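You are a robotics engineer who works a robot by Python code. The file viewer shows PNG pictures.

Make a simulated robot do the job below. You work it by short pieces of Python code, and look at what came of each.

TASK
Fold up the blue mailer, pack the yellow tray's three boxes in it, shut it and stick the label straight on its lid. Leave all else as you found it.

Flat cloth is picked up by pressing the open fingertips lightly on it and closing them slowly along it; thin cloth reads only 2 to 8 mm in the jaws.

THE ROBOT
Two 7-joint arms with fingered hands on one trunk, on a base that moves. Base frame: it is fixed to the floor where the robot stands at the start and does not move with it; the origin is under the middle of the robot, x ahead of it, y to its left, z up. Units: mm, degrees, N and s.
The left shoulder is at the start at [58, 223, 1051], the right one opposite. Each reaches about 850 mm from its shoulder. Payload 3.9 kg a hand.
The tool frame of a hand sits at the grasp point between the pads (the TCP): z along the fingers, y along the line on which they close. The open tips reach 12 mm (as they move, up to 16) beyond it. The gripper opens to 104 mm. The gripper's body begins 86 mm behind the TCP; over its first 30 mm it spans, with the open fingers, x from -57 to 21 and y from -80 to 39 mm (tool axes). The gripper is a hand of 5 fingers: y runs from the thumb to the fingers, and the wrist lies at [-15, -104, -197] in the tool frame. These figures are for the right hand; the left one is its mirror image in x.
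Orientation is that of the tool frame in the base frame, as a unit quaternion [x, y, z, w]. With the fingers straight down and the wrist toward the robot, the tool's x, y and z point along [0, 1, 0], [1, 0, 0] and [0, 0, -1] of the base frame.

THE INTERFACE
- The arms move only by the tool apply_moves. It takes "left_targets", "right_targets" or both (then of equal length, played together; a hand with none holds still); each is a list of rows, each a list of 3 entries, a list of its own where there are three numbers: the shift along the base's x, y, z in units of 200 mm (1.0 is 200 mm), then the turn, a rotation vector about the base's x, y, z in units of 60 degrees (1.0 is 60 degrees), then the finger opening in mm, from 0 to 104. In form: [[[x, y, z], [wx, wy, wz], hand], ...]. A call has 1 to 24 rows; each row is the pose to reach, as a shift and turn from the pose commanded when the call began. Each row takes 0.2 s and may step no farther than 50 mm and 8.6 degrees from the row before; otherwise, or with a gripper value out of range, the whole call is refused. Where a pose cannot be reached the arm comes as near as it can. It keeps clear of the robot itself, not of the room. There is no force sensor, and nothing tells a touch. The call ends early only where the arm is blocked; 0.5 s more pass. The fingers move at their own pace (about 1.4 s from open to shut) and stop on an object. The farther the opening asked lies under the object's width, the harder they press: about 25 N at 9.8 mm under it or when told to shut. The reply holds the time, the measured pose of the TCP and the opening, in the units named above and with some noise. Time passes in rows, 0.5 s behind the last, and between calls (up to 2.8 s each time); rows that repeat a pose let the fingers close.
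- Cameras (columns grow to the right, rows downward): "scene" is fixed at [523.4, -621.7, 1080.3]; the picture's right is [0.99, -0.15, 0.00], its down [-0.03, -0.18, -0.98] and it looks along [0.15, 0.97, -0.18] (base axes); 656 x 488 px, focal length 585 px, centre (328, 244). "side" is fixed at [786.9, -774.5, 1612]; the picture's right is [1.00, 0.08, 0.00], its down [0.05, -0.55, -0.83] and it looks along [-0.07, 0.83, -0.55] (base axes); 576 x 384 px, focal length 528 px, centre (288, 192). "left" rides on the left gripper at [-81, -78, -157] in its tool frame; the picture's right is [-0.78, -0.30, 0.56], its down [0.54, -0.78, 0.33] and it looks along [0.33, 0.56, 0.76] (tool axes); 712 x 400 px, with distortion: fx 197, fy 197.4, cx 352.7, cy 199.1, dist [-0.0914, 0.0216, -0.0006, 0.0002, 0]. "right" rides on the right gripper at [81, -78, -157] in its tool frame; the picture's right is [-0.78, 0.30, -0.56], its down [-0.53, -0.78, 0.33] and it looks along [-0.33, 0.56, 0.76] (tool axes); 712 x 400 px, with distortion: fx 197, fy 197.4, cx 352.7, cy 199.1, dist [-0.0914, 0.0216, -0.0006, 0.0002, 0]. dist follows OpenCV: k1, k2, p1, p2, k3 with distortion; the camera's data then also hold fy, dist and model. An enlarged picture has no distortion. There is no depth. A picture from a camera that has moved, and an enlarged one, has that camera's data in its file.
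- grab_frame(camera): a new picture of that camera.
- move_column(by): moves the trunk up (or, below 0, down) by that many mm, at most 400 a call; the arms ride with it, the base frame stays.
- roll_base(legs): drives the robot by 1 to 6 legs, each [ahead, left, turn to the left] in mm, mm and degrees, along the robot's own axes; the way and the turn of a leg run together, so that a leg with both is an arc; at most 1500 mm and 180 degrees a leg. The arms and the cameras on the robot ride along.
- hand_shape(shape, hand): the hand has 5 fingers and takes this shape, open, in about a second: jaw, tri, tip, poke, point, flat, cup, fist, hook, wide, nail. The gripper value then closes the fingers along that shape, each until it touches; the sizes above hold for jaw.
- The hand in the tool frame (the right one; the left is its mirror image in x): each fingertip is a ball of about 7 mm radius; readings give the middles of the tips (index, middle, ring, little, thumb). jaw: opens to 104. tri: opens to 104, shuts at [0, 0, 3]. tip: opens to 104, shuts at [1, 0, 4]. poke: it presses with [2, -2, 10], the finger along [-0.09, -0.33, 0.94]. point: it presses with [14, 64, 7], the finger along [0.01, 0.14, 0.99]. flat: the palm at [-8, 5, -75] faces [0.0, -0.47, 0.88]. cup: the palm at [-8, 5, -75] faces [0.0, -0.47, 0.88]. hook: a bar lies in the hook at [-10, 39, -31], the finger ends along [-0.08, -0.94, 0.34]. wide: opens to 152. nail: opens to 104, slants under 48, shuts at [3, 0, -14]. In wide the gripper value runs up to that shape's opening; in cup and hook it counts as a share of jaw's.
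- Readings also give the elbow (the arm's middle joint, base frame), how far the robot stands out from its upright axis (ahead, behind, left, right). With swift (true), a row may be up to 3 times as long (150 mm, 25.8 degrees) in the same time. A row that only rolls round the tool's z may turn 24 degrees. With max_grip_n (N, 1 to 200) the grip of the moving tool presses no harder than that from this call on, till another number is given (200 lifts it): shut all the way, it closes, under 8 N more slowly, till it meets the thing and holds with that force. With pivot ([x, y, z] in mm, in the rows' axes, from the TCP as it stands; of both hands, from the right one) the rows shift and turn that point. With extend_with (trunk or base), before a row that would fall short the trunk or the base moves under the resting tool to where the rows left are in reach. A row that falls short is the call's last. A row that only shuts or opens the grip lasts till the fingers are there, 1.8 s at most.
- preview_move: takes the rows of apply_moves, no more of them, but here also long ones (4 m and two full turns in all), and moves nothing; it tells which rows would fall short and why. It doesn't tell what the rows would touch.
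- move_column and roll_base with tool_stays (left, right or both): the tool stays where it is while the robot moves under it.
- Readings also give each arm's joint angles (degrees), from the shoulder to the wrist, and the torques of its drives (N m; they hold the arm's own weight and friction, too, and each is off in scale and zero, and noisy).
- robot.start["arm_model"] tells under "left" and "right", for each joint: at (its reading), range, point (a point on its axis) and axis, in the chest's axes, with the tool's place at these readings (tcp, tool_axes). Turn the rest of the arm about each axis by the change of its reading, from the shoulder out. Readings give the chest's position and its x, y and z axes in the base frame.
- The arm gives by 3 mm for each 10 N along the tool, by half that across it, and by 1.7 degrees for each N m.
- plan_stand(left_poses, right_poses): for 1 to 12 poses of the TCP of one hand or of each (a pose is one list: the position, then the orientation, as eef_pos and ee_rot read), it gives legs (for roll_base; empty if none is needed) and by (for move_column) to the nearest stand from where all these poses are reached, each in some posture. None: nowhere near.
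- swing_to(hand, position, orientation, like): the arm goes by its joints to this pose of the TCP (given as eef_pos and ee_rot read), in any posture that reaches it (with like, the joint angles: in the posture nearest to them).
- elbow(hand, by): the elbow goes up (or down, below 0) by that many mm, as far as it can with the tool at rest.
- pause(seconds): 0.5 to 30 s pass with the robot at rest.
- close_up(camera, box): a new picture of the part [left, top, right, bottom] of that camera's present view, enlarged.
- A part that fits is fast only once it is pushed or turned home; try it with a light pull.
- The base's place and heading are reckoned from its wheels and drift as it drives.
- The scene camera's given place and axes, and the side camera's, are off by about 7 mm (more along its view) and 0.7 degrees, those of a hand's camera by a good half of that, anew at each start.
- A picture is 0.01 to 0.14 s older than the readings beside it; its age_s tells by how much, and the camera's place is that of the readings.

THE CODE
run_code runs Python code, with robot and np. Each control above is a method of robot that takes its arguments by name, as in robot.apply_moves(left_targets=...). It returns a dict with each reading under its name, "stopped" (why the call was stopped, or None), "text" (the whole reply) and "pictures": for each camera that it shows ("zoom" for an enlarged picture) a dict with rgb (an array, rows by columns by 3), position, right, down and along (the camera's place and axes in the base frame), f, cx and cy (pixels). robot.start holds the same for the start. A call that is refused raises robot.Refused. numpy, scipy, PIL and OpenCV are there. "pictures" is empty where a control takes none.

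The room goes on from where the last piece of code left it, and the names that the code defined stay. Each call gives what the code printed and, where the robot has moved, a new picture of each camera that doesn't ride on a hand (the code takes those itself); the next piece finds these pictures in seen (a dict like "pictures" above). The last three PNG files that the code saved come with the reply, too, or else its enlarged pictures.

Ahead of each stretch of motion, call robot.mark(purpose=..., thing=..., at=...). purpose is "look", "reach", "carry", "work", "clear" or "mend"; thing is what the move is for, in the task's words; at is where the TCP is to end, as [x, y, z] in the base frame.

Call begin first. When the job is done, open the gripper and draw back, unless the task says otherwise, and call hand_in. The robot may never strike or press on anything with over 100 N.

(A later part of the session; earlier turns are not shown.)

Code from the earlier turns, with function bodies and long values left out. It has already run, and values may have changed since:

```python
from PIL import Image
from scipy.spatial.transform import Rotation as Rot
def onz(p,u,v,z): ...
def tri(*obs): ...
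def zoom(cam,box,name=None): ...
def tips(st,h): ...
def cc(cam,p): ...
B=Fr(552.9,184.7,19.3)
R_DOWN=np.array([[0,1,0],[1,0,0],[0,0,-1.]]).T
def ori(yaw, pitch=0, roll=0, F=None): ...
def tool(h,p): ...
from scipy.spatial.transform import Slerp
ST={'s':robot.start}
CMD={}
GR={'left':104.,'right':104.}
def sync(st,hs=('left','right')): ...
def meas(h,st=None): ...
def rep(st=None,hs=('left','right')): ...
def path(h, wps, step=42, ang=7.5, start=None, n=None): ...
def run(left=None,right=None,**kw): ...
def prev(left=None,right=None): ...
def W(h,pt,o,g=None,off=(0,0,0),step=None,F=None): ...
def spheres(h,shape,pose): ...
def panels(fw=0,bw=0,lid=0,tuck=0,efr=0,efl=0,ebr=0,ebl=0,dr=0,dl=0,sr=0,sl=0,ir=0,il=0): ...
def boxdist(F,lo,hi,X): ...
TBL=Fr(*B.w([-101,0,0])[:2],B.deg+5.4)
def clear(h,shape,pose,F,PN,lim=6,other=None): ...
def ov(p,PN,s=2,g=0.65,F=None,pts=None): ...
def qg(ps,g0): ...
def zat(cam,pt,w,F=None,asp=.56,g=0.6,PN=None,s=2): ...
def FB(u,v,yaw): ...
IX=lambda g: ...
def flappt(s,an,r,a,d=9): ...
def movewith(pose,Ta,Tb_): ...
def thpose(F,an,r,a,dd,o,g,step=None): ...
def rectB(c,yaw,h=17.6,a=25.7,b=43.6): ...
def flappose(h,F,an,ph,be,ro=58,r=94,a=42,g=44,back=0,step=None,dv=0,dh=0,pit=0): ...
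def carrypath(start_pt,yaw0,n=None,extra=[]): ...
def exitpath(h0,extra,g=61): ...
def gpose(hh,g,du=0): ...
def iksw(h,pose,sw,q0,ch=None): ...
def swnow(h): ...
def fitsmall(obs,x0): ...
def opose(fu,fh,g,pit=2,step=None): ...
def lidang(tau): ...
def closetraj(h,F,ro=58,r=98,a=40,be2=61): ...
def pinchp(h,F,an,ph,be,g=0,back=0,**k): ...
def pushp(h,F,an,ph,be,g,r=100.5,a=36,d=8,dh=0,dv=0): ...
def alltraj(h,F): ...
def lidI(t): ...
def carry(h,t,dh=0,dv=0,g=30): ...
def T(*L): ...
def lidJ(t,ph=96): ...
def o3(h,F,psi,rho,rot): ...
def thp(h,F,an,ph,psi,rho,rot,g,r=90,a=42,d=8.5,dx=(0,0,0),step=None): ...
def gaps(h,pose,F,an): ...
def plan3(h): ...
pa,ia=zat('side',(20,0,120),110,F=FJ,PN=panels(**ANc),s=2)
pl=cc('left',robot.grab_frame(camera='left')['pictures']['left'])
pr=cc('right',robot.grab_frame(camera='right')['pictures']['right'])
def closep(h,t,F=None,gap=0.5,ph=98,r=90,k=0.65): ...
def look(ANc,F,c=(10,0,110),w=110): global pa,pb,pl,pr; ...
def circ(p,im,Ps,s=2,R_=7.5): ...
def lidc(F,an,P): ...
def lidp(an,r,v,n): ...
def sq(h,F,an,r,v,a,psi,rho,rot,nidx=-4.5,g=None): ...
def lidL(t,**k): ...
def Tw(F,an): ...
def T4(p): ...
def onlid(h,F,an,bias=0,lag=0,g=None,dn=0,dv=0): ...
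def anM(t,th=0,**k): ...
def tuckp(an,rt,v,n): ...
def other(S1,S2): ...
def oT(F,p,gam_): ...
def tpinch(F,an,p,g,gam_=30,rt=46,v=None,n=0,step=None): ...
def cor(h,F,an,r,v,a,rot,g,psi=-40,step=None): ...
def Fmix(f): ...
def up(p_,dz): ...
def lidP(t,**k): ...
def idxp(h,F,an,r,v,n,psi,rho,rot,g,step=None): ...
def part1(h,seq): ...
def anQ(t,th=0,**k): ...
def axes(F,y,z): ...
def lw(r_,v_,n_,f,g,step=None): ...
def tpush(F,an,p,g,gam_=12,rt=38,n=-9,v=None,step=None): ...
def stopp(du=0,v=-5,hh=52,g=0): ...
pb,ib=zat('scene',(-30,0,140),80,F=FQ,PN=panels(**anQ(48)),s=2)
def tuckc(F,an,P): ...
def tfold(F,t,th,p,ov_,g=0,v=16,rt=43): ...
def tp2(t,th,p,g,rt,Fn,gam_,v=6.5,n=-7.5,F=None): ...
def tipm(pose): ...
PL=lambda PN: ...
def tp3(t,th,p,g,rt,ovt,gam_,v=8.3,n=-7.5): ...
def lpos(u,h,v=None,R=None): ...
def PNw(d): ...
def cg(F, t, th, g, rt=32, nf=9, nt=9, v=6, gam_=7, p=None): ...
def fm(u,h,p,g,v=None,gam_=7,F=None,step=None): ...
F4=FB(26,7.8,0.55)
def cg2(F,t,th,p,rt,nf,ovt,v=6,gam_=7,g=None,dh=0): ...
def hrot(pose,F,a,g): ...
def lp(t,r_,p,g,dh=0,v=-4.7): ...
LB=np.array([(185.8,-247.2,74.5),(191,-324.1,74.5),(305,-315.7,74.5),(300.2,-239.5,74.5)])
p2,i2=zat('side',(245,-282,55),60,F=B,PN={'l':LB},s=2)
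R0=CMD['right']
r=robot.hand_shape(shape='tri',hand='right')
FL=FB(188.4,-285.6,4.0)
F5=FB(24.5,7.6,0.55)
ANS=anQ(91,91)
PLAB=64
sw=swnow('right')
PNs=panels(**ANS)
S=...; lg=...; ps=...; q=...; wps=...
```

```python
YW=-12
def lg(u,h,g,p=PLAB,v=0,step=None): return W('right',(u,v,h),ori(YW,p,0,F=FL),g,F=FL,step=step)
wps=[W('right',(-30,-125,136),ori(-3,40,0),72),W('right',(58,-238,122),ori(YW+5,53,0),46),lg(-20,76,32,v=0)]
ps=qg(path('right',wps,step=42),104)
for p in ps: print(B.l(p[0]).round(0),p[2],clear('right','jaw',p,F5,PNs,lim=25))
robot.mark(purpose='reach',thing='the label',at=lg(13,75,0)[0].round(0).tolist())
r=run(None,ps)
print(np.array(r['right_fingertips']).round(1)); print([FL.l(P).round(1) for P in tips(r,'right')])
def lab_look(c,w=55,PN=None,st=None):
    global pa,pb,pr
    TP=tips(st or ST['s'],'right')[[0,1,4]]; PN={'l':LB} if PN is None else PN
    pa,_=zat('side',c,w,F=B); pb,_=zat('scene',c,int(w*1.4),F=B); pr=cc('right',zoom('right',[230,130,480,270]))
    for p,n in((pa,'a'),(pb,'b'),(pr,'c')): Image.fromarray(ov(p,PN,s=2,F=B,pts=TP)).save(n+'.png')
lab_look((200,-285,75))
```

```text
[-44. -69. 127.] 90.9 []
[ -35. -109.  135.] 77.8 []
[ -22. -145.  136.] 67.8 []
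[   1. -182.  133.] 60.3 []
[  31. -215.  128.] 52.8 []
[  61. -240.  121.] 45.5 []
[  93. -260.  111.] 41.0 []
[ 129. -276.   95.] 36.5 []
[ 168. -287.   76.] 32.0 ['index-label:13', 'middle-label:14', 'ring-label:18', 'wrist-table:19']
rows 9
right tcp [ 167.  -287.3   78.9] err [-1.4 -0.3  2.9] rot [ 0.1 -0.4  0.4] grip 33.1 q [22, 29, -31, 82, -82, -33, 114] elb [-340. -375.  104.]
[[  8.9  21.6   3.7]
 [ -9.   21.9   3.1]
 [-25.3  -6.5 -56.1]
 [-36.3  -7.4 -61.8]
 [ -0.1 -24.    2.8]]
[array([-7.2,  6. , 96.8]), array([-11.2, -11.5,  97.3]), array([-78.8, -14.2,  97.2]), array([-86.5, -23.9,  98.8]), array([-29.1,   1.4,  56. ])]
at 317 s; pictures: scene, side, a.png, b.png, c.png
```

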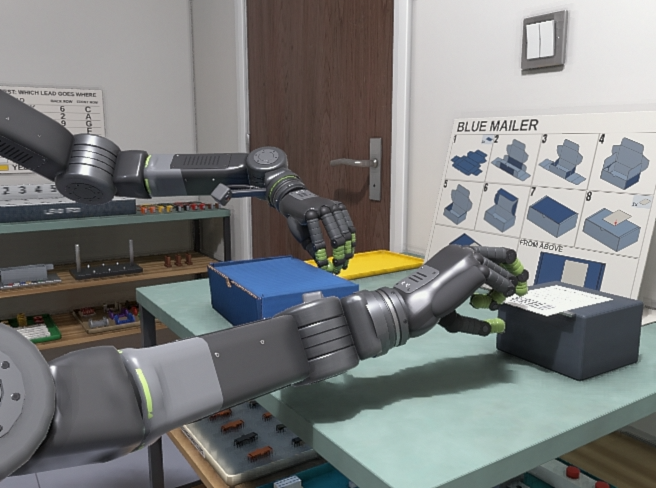

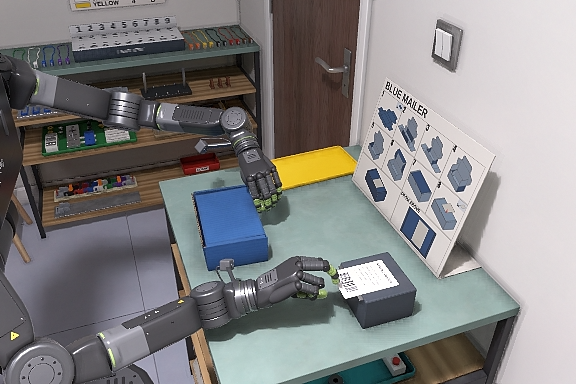

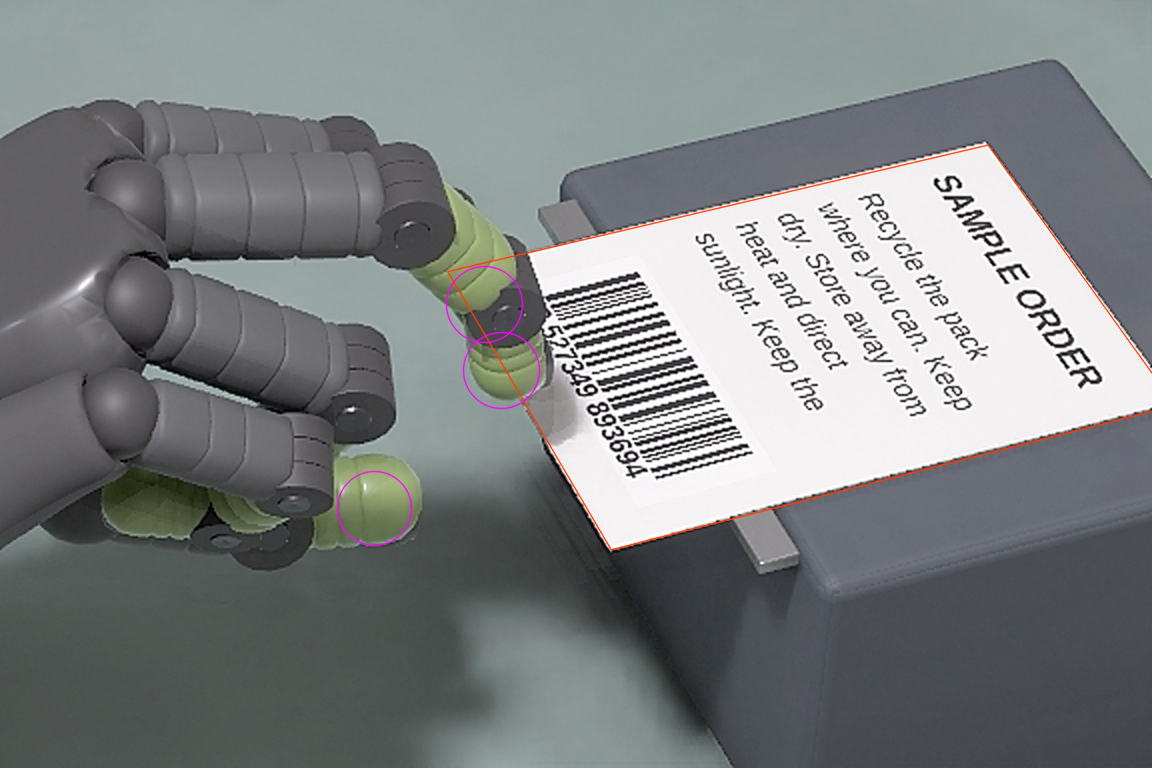

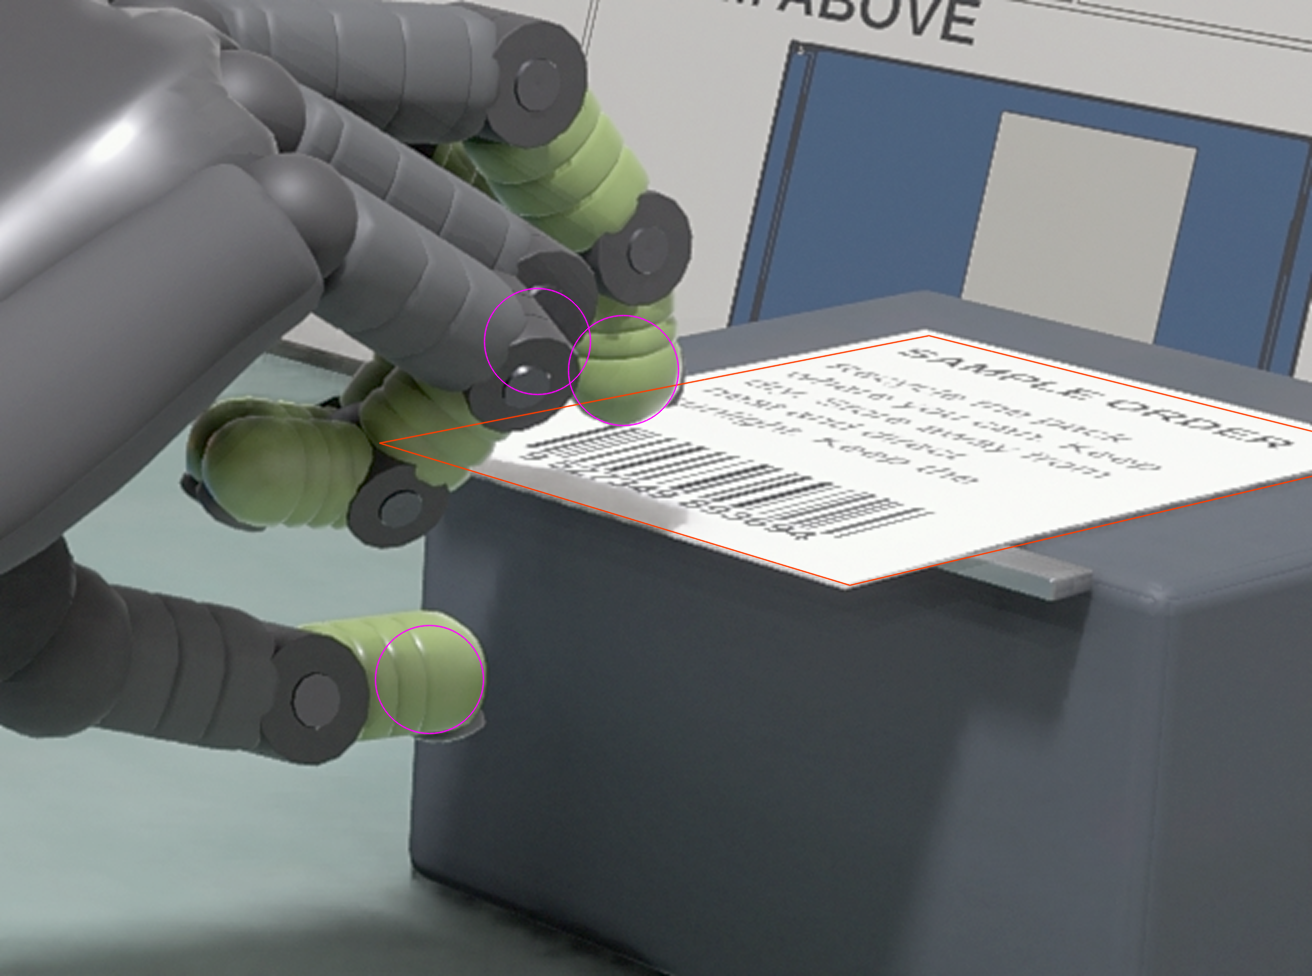

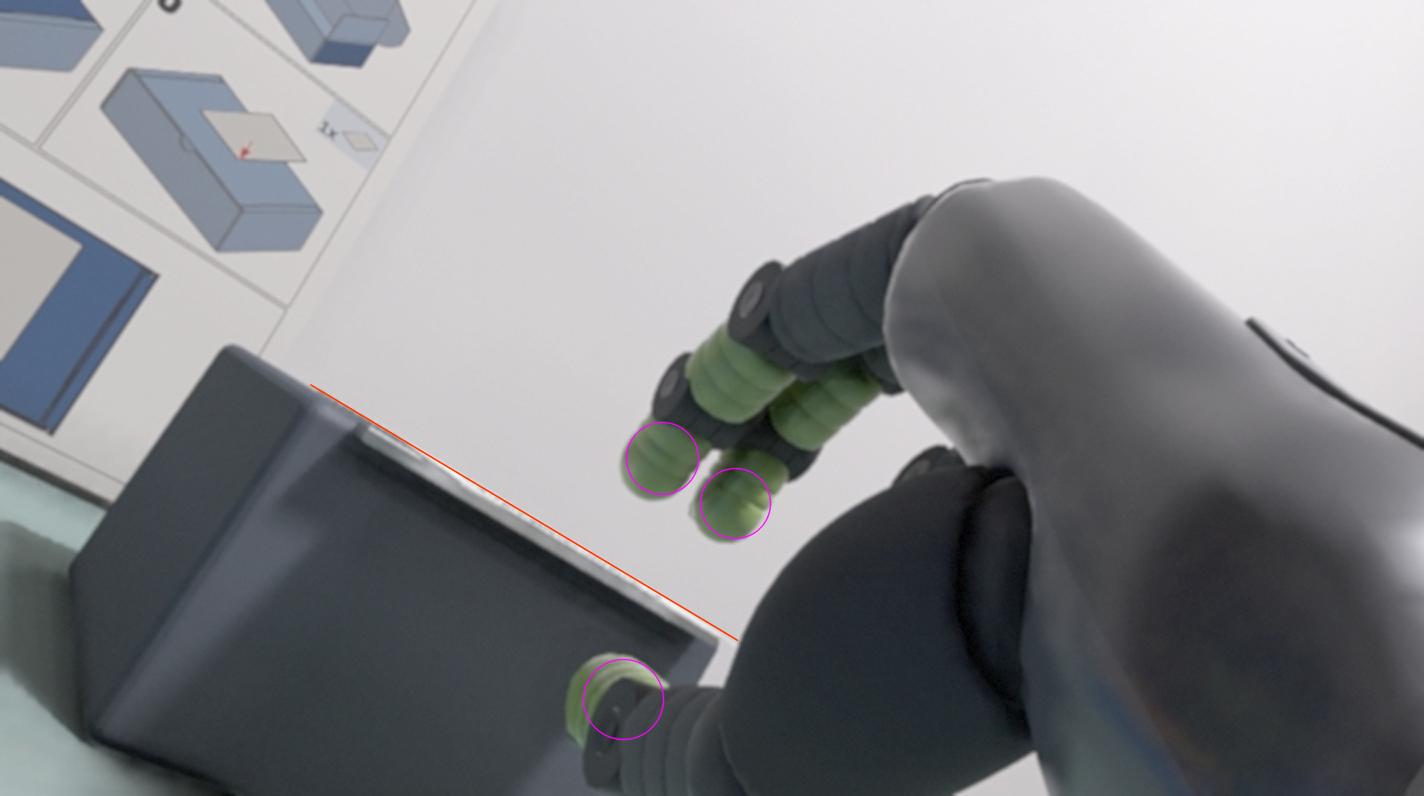

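```python
ps=[lg(-6,74,24),lg(7,73.2,17),lg(14.3,73,13),lg(14.3,73,0),lg(14.3,73,0)]
robot.mark(purpose='reach',thing='the label',at=ps[-1][0].round(0).tolist())
r=run(None,ps,max_grip_n=10)
print(np.array(r['right_fingertips']).round(1)); print([FL.l(P).round(1) for P in tips(r,'right')])
lab_look((225,-285,75),w=60)
```

```text
rows 5
right tcp [ 202.2 -286.    73.5] err [-0.4 -1.4  0.5] rot [ 0.1 -0.5  0.3] grip 7.8 q [28, 26, -33, 72, -87, -32, 121] elb [-306. -358.  110.]
[[  8.8   8.1   4.1]
 [ -8.5   9.9   3. ]
 [-25.2  -5.7 -60.9]
 [-36.6  -7.  -66. ]
 [  1.2  -7.    1.4]]
[array([22.6,  5.8, 79.1]), array([ 18.9, -11.1,  81.1]), array([-47.6, -14.5,  94.5]), array([-54.9, -24.6,  95.5]), array([12.3,  0.2, 66.6])]
at 320 s; pictures: scene, side, a.png, b.png, c.png
```

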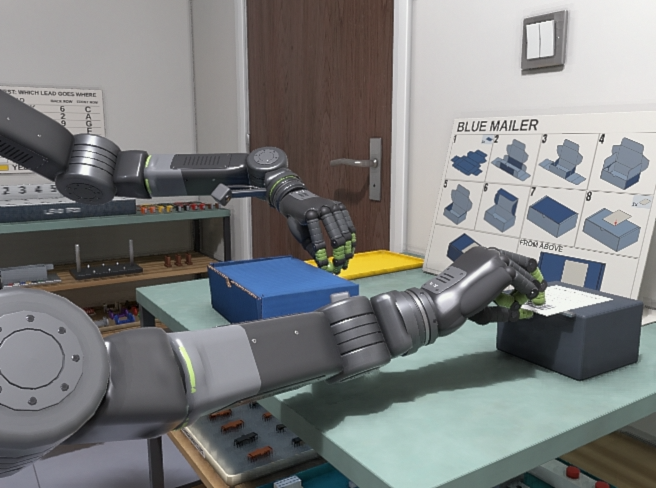

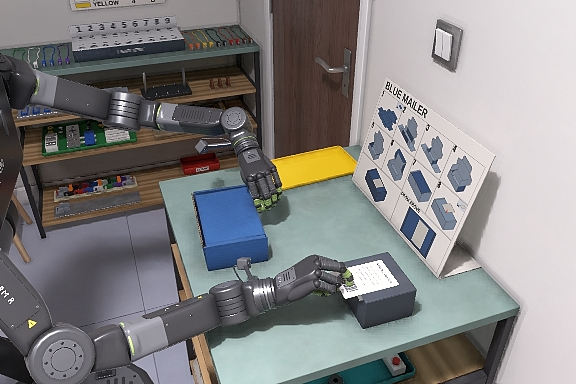

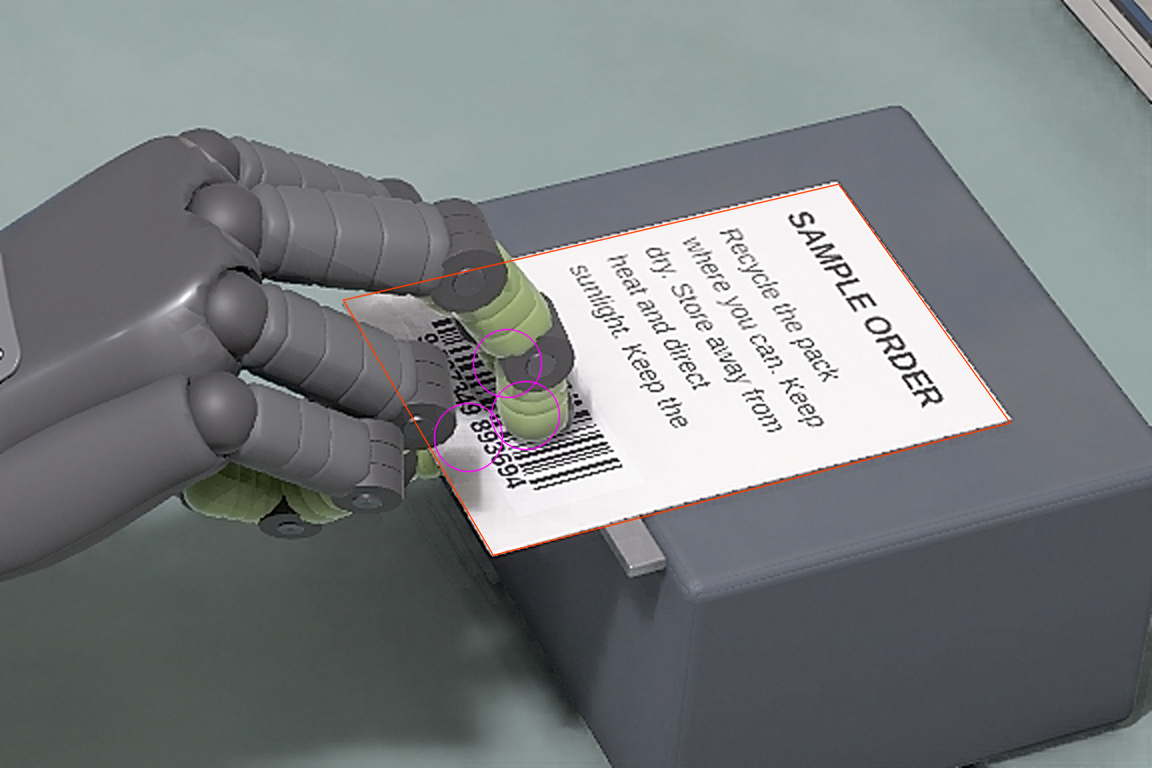

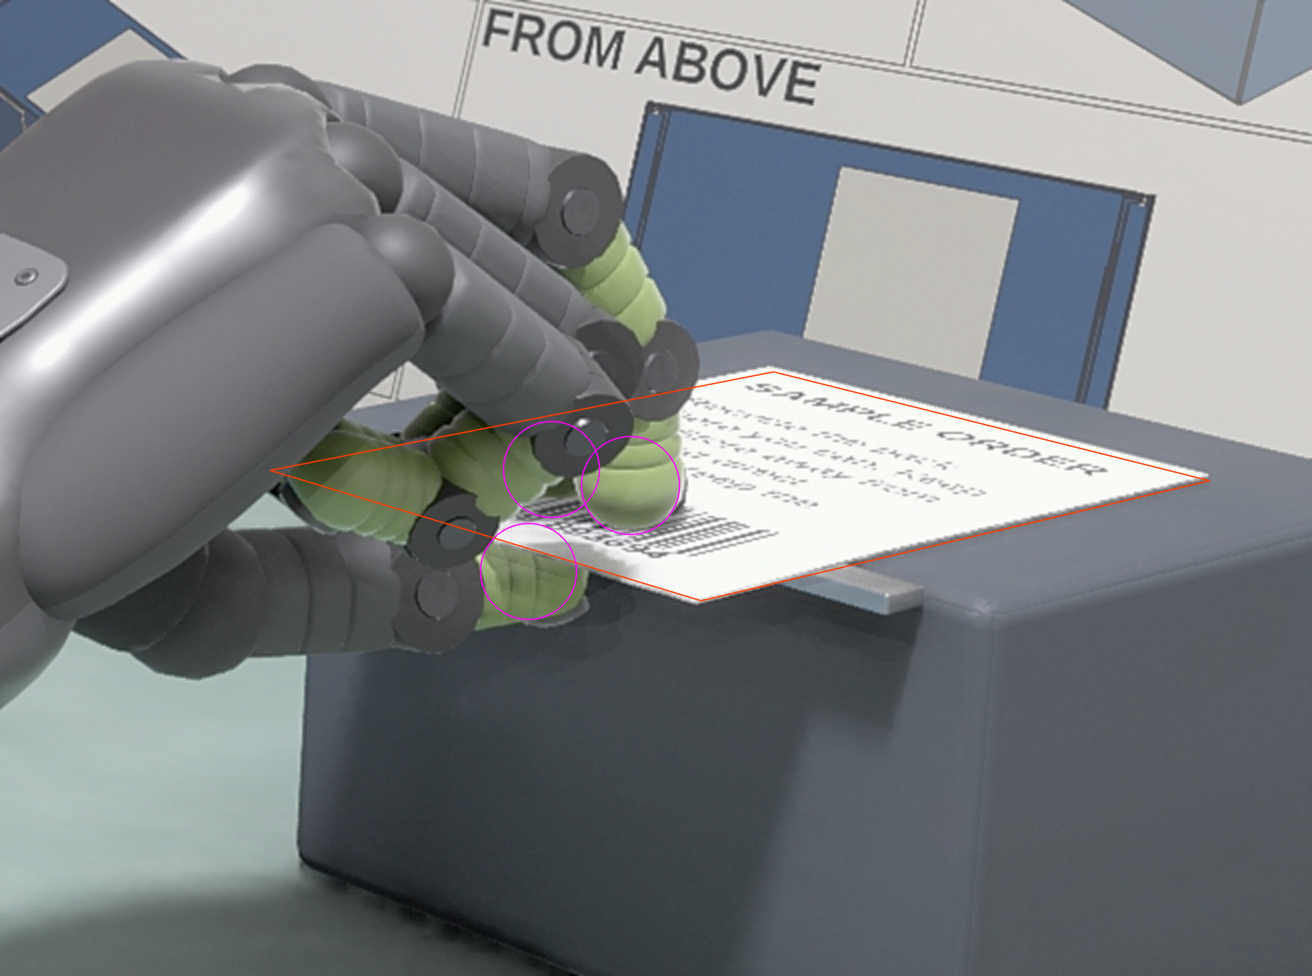

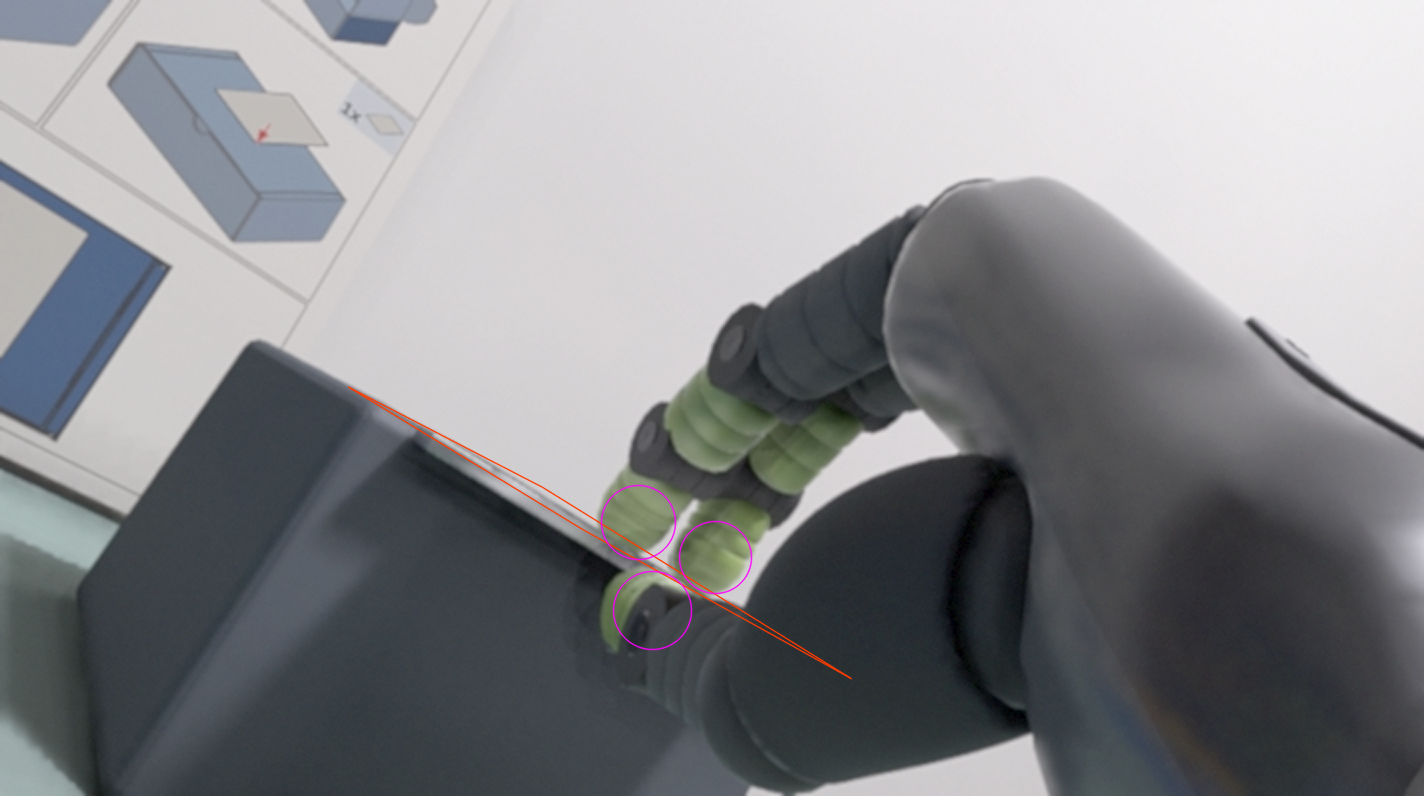

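```python
ps=[lg(10,76,0),lg(1,83,0,p=65),lg(-12,98,0,p=68),lg(-26,122,0,p=73,v=8)]
robot.mark(purpose='carry',thing='the label',at=F5.w((-42,0,100)).round(0).tolist())
r=run(None,ps,max_grip_n=10)
print(np.array(r['right_fingertips']).round(1)); print([FL.l(P).round(1) for P in tips(r,'right')])
lab_look((215,-280,95),w=65)
```

```text
rows 4
right tcp [ 160.9 -281.6  120.2] err [-1.  -2.2 -1.8] rot [ 0.  -0.4  0.1] grip 3.7 q [22, 30, -32, 84, -92, -38, 122] elb [-340. -378.  107.]
[[  7.1   5.8   2.5]
 [-10.4   6.1   2.9]
 [-24.2  -4.2 -65.2]
 [-36.8  -5.2 -70.1]
 [  1.2  -5.    1.1]]
[array([-21.8,  12. , 125.1]), array([-24.9,  -5.2, 125.2]), array([-94.5,  -4.7, 134.7]), array([-102. ,  -16. ,  135.2]), array([-27.3,   7.2, 115.1])]
at 321 s; pictures: scene, side, a.png, b.png, c.png
```

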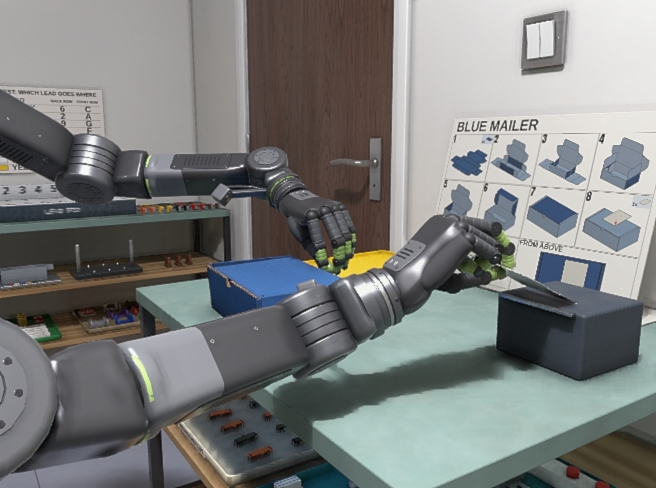

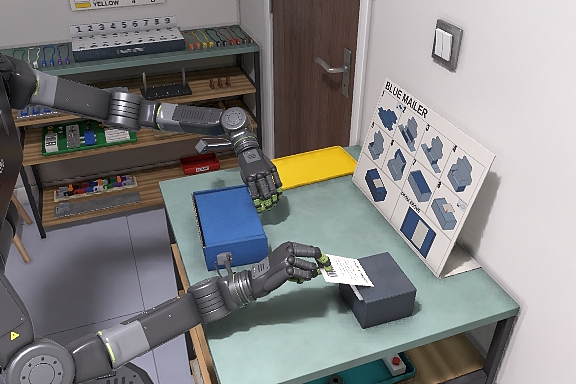

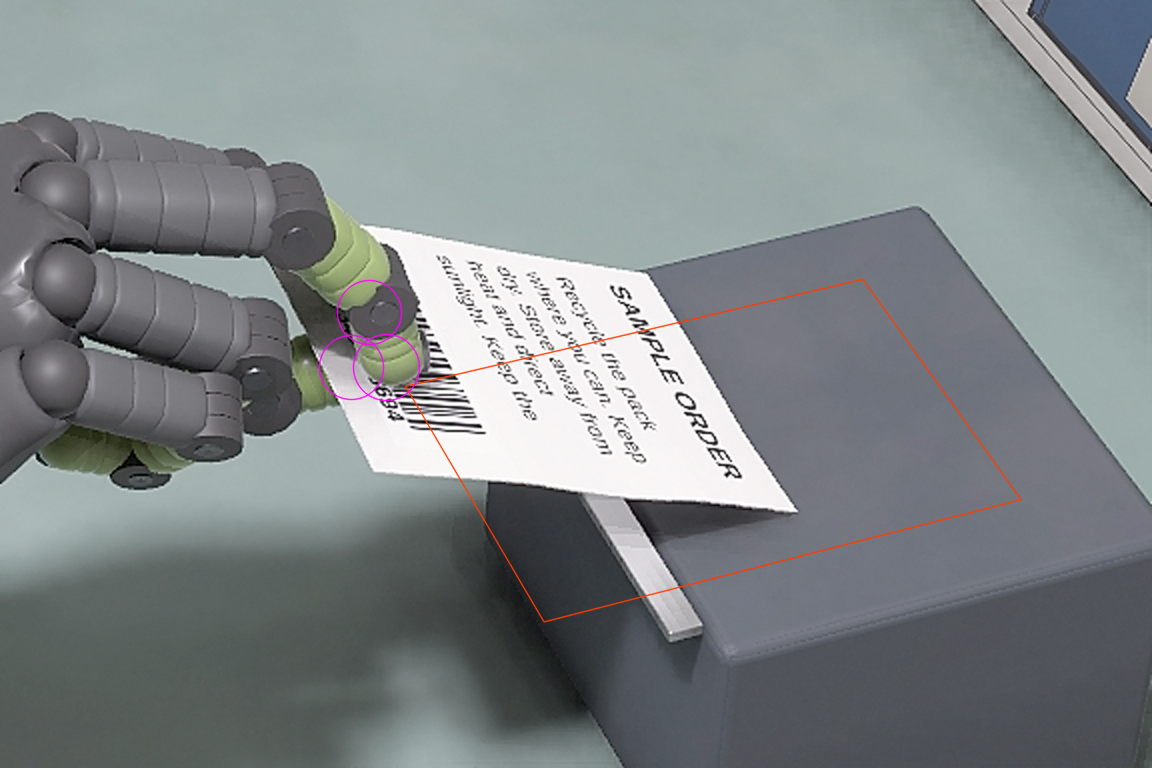

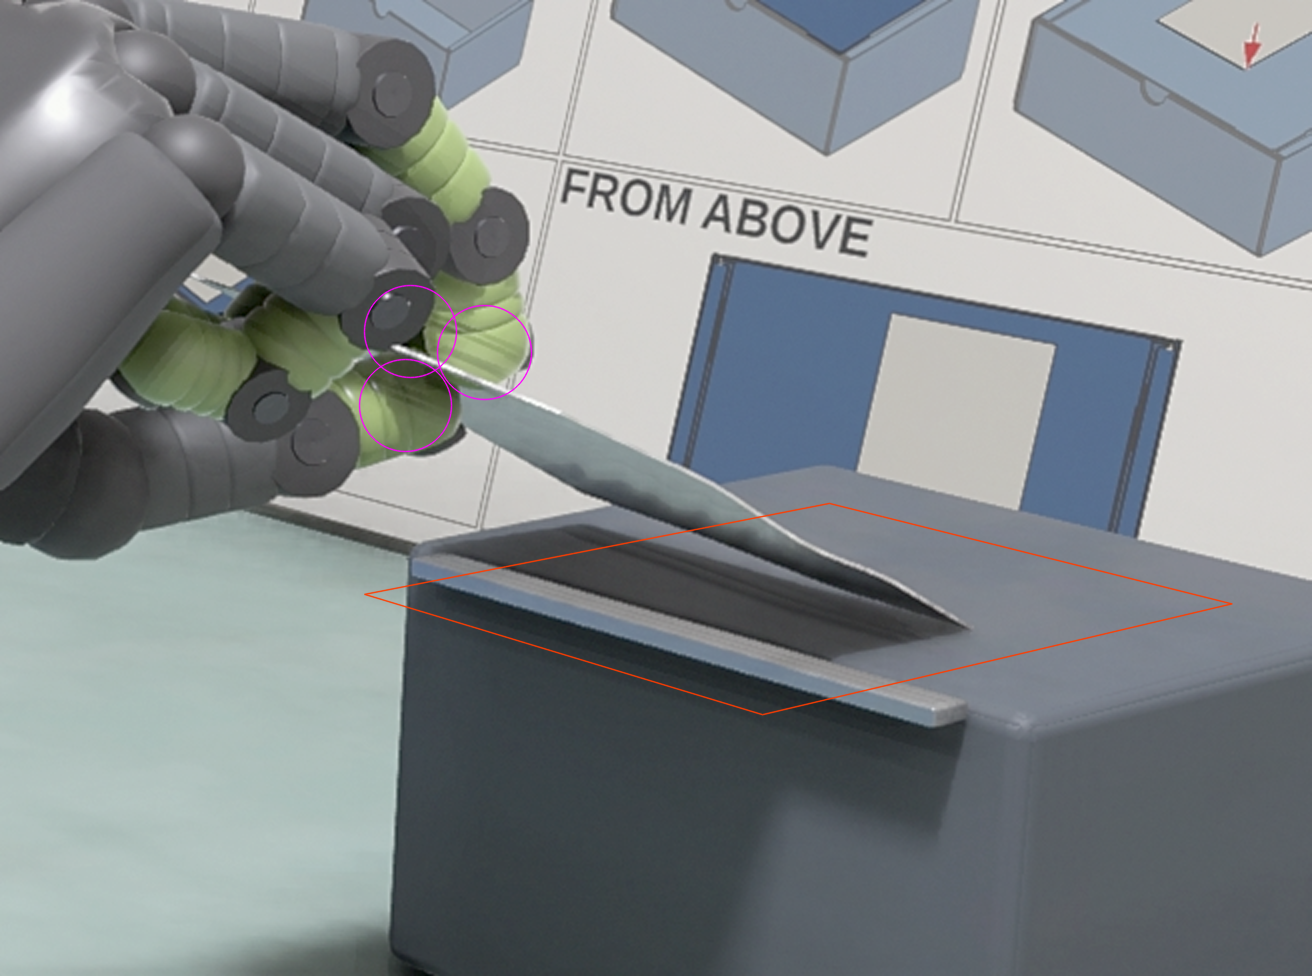

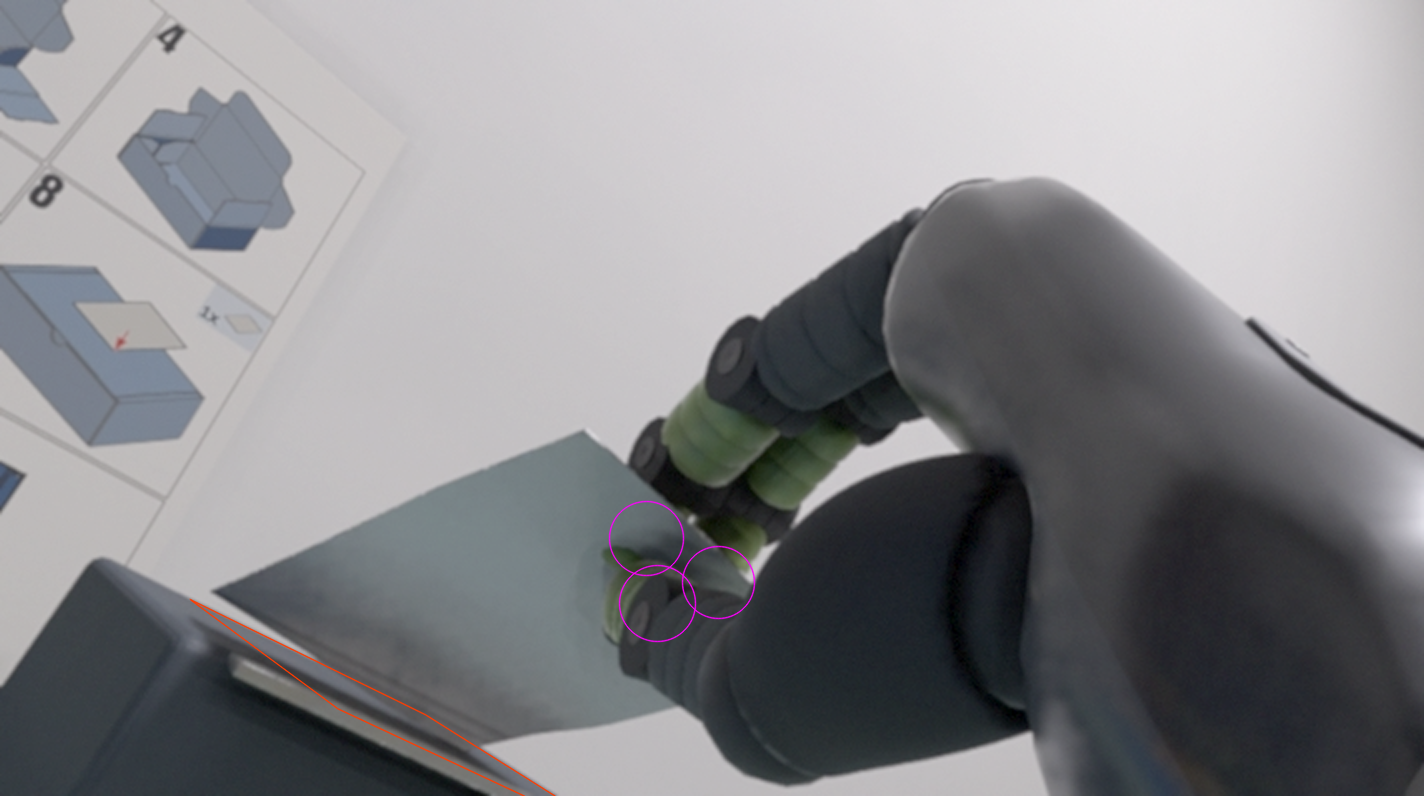

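```python
FLc=tri((pa,645/2,272/2),(pr,215/2,592/2)); FRc=tri((pa,797/2,513/2),(pb,970/2,629/2),(pr,487/2,742/2))
print(FLc,FRc)
```

```text
(array([864.5,  47.6, 900.9]), [0.6, 0.6]) (array([894.3, -24.6, 896.9]), [1.5, 1.8, 1.0])
at 321 s; pictures: none, as the robot has not moved
```

```python
Pm,Rm=meas('right'); A1,A2=FLc[0],FRc[0]
print('FL',FL.l(A1),FL.l(A2),'w',np.linalg.norm(A1-A2))
def labframe(A1,A2,Pm,Rm):
    M=(A1+A2)/2; ey=(A1-A2)/np.linalg.norm(A1-A2); pin=Pm+Rm@[0,0,2.5]; ex=M-pin; lat=ex@ey; ex=ex-ey*lat; Lc=np.linalg.norm(ex); ex/=Lc
    RL=np.c_[ex,ey,np.cross(ex,ey)]
    print('chord',round(Lc,1),'lateral',round(lat,1),'incl',round(np.degrees(np.arcsin(-ex[2])),1),'roll',round(np.degrees(np.arcsin(ey[2])),1))
    return RL.T@(Pm-M),RL.T@Rm     # tool in the label frame (origin: middle of the far edge)
pT,RT=labframe(A1,A2,Pm,Rm); print(pT,Rot.from_matrix(RT@R_DOWN.T).as_euler('zxy',degrees=True))
def lpose(M,inc,F=None,yaw=0,roll=0,g=0.):
    F=F or F5; RL=F.R@Rot.from_euler('ZYX',[yaw,inc,roll],degrees=True).as_matrix()
    return (F.w(M)+RL@pT,RL@RT,g)
HV=lpose((54,0,90),19)
print(F5.l(HV[0]),B.R.T@HV[1][:,2])
mid=(B.w((95,-170,152)),Slerp([0,1],Rot.from_matrix([CMD['right'][1],HV[1]]))(0.4).as_matrix(),0.)
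mid2=(F5.w((-28,-75,138)),Slerp([0,1],Rot.from_matrix([CMD['right'][1],HV[1]]))(0.8).as_matrix(),0.)
psR=path('right',[mid,mid2,HV],step=38)
L0=CMD['left']; il=F5.l(L0[0]+L0[1]@tool('left',IX(0))); print('L idx',il)
def lpos(u,h,v=None,R=None):
    R=L0[1] if R is None else R
    return (F5.w([u,il[1] if v is None else v,h])-R@tool('left',IX(0)),R,0.)
psL=[lpos(il[0]+6,65),lpos(il[0]+11,78),lpos(82,95),lpos(80,104)]
for p in psR:
    far=p[0]+p[1]@RT.T@(-pT); print(B.l(p[0]).round(0),'far',F5.l(far).round(0),clear('right','jaw',p,F5,PNs,lim=22),other(spheres('right','jaw',p),spheres('left','wide',psL[-1])))
prev(psL,psR)
```

```text
FL [63.9 48.9 80.9] [ 62.7 -29.2  76.9] w 78.22761113004637
chord 97.1 lateral 3.7 incl 24.8 roll 2.9
[-99.5  -3.2  -0.4] [ -0.4 -11.3 -98.6]
[-40.2  -3.2 122.1] [ 1.  -0.2 -0.2]
L idx [71.1 -4.7 64.5]
[ 146. -249.  134.] far [ 210. -249.   93.] ['cam-efr:20', 'cam-outr:16', 'cam-inr:21'] 152
[ 129. -220.  144.] far [ 193. -220.  104.] ['cam-front:9', 'cam-lid:14', 'cam-tuck:16', 'cam-efr:11', 'cam-dustr:15', 'cam-outr:6', 'cam-inr:8'] 144
[ 110. -191.  150.] far [ 175. -192.  111.] ['cam-front:15', 'cam-lid:20', 'cam-tuck:20', 'cam-outr:21', 'cam-inr:21'] 145
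[  90. -164.  152.] far [ 156. -166.  114.] [] 137
[  64. -139.  150.] far [ 131. -141.  113.] [] 116
[  35. -116.  147.] far [ 102. -118.  111.] [] 103
[ 10. -91. 142.] far [ 78. -94. 107.] [] 98
[ -4. -64. 137.] far [ 64. -67. 103.] [] 93
[-12. -31. 131.] far [ 57. -35.  98.] [] 90
[-16.   4. 122.] far [54.  0. 90.] ['thumb-front:17', 'thumb-lid:22', 'thumb-tuck:22'] 92
rows 10 every row is in reach
left fingertips at the last pose, as now bent (base frame): [[648.0, 231.0, 922.0], [666.0, 234.0, 924.0], [679.0, 241.0, 930.0], [690.0, 251.0, 943.0], [656.0, 231.0, 928.0]]
right fingertips at the last pose, as now bent (base frame): [[539.0, 191.0, 946.0], [542.0, 174.0, 947.0], [476.0, 148.0, 949.0], [473.0, 135.0, 948.0], [536.0, 183.0, 936.0]]
at 321 s; pictures: scene, side
```

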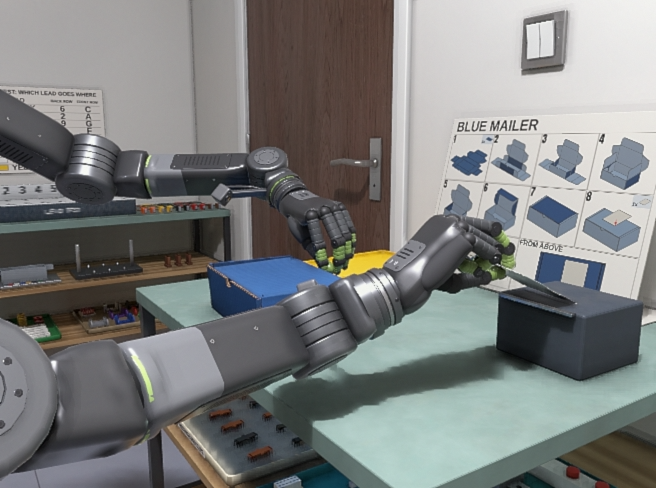

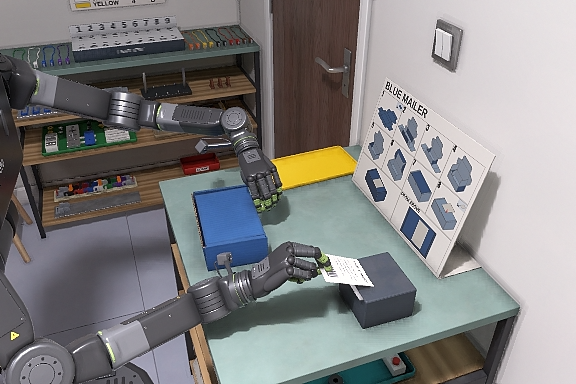

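```python
SLp=Slerp([0,1],Rot.from_matrix([CMD['right'][1],HV[1]]))
wps=[(B.w((138,-258,156)),SLp(0.05).as_matrix(),0.),(B.w((72,-172,170)),SLp(0.3).as_matrix(),0.),(F5.w((-30,-72,146)),SLp(0.75).as_matrix(),0.),HV]
psR=path('right',wps,step=38)
for p in psR:
    far=p[0]+p[1]@RT.T@(-pT); print(B.l(p[0]).round(0),'far',F5.l(far).round(0),clear('right','jaw',p,F5,PNs,lim=22))
ok=all(not [c for c in clear('right','jaw',p,F5,PNs,lim=18) if c.startswith(('cam','wrist'))] for p in psR); print(ok)
if ok:
    robot.mark(purpose='carry',thing='the label',at=HV[0].round(0).tolist())
    r=run(psL,psR,max_grip_n=10)
    print(np.array(r['right_fingertips']).round(1)); print([F5.l(P).round(1) for P in tips(r,'left')])
    TG=np.array([(-57.2,38.2,68),(-57.2,-38.2,68),(57.2,-38.2,70.5),(57.2,38.2,70.5)])
    def lab2(w=70):
        global pa,pb,pl,pr
        PN={'t':TG,'lid':PNs['lid']}
        pa,ia=zat('side',(0,0,85),w,F=F5,PN=PN); pb,ib=zat('scene',(0,0,85),int(w*1.3),F=F5,PN=PN)
        pl=cc('left',zoom('left',[300,60,620,240])); pr=cc('right',zoom('right',[190,140,450,286]))
        Image.fromarray(ia).save('a.png');Image.fromarray(ib).save('b.png'); Image.fromarray(np.vstack([ov(pl,PN,s=2,F=F5),ov(pr,PN,s=2,F=F5)])).save('c.png')
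    lab2()
```

```text
[ 144. -264.  152.] far [ 206. -263.  110.] []
[ 123. -241.  162.] far [ 187. -241.  121.] []
[ 101. -212.  167.] far [ 165. -212.  127.] []
[  78. -181.  170.] far [ 143. -181.  131.] []
[  56. -152.  169.] far [ 121. -153.  130.] []
[  31. -123.  163.] far [  97. -125.  126.] []
[  9. -95. 155.] far [ 76. -97. 119.] []
[ -5. -64. 146.] far [ 63. -67. 111.] []
[-12. -31. 135.] far [ 57. -34. 102.] []
[-16.   4. 122.] far [54.  0. 90.] ['thumb-front:17', 'thumb-lid:22', 'thumb-tuck:22']
True
rows 10
left tcp [112.8  14.  104.6] err [ 3.1  1.7 -0.3] rot [-0.1  0.1  0. ] grip 0.0 q [62, 22, -56, 62, 110, -58, -74] elb [-177.  330.  228.]
right tcp [-16.6   2.5 121.8] err [-0.9 -1.5 -0.3] rot [-0.1 -0.1  0.3] grip 1.8 q [8, 2, -55, 93, -110, -64, 95] elb [-407. -218.   45.]
[[  7.1   5.8   2.5]
 [-10.4   6.1   2.9]
 [-24.2  -4.2 -65.2]
 [-36.8  -5.2 -70.1]
 [  0.4  -5.    1.7]]
[array([ 82.8,   3.1, 101.2]), array([ 99.3,  -0.3, 105.3]), array([115.2,   3.6, 110. ]), array([127.8,   9.8, 122.8]), array([ 90.9,   3.2, 106.5])]
at 324 s; pictures: scene, side, a.png, b.png, c.png
```

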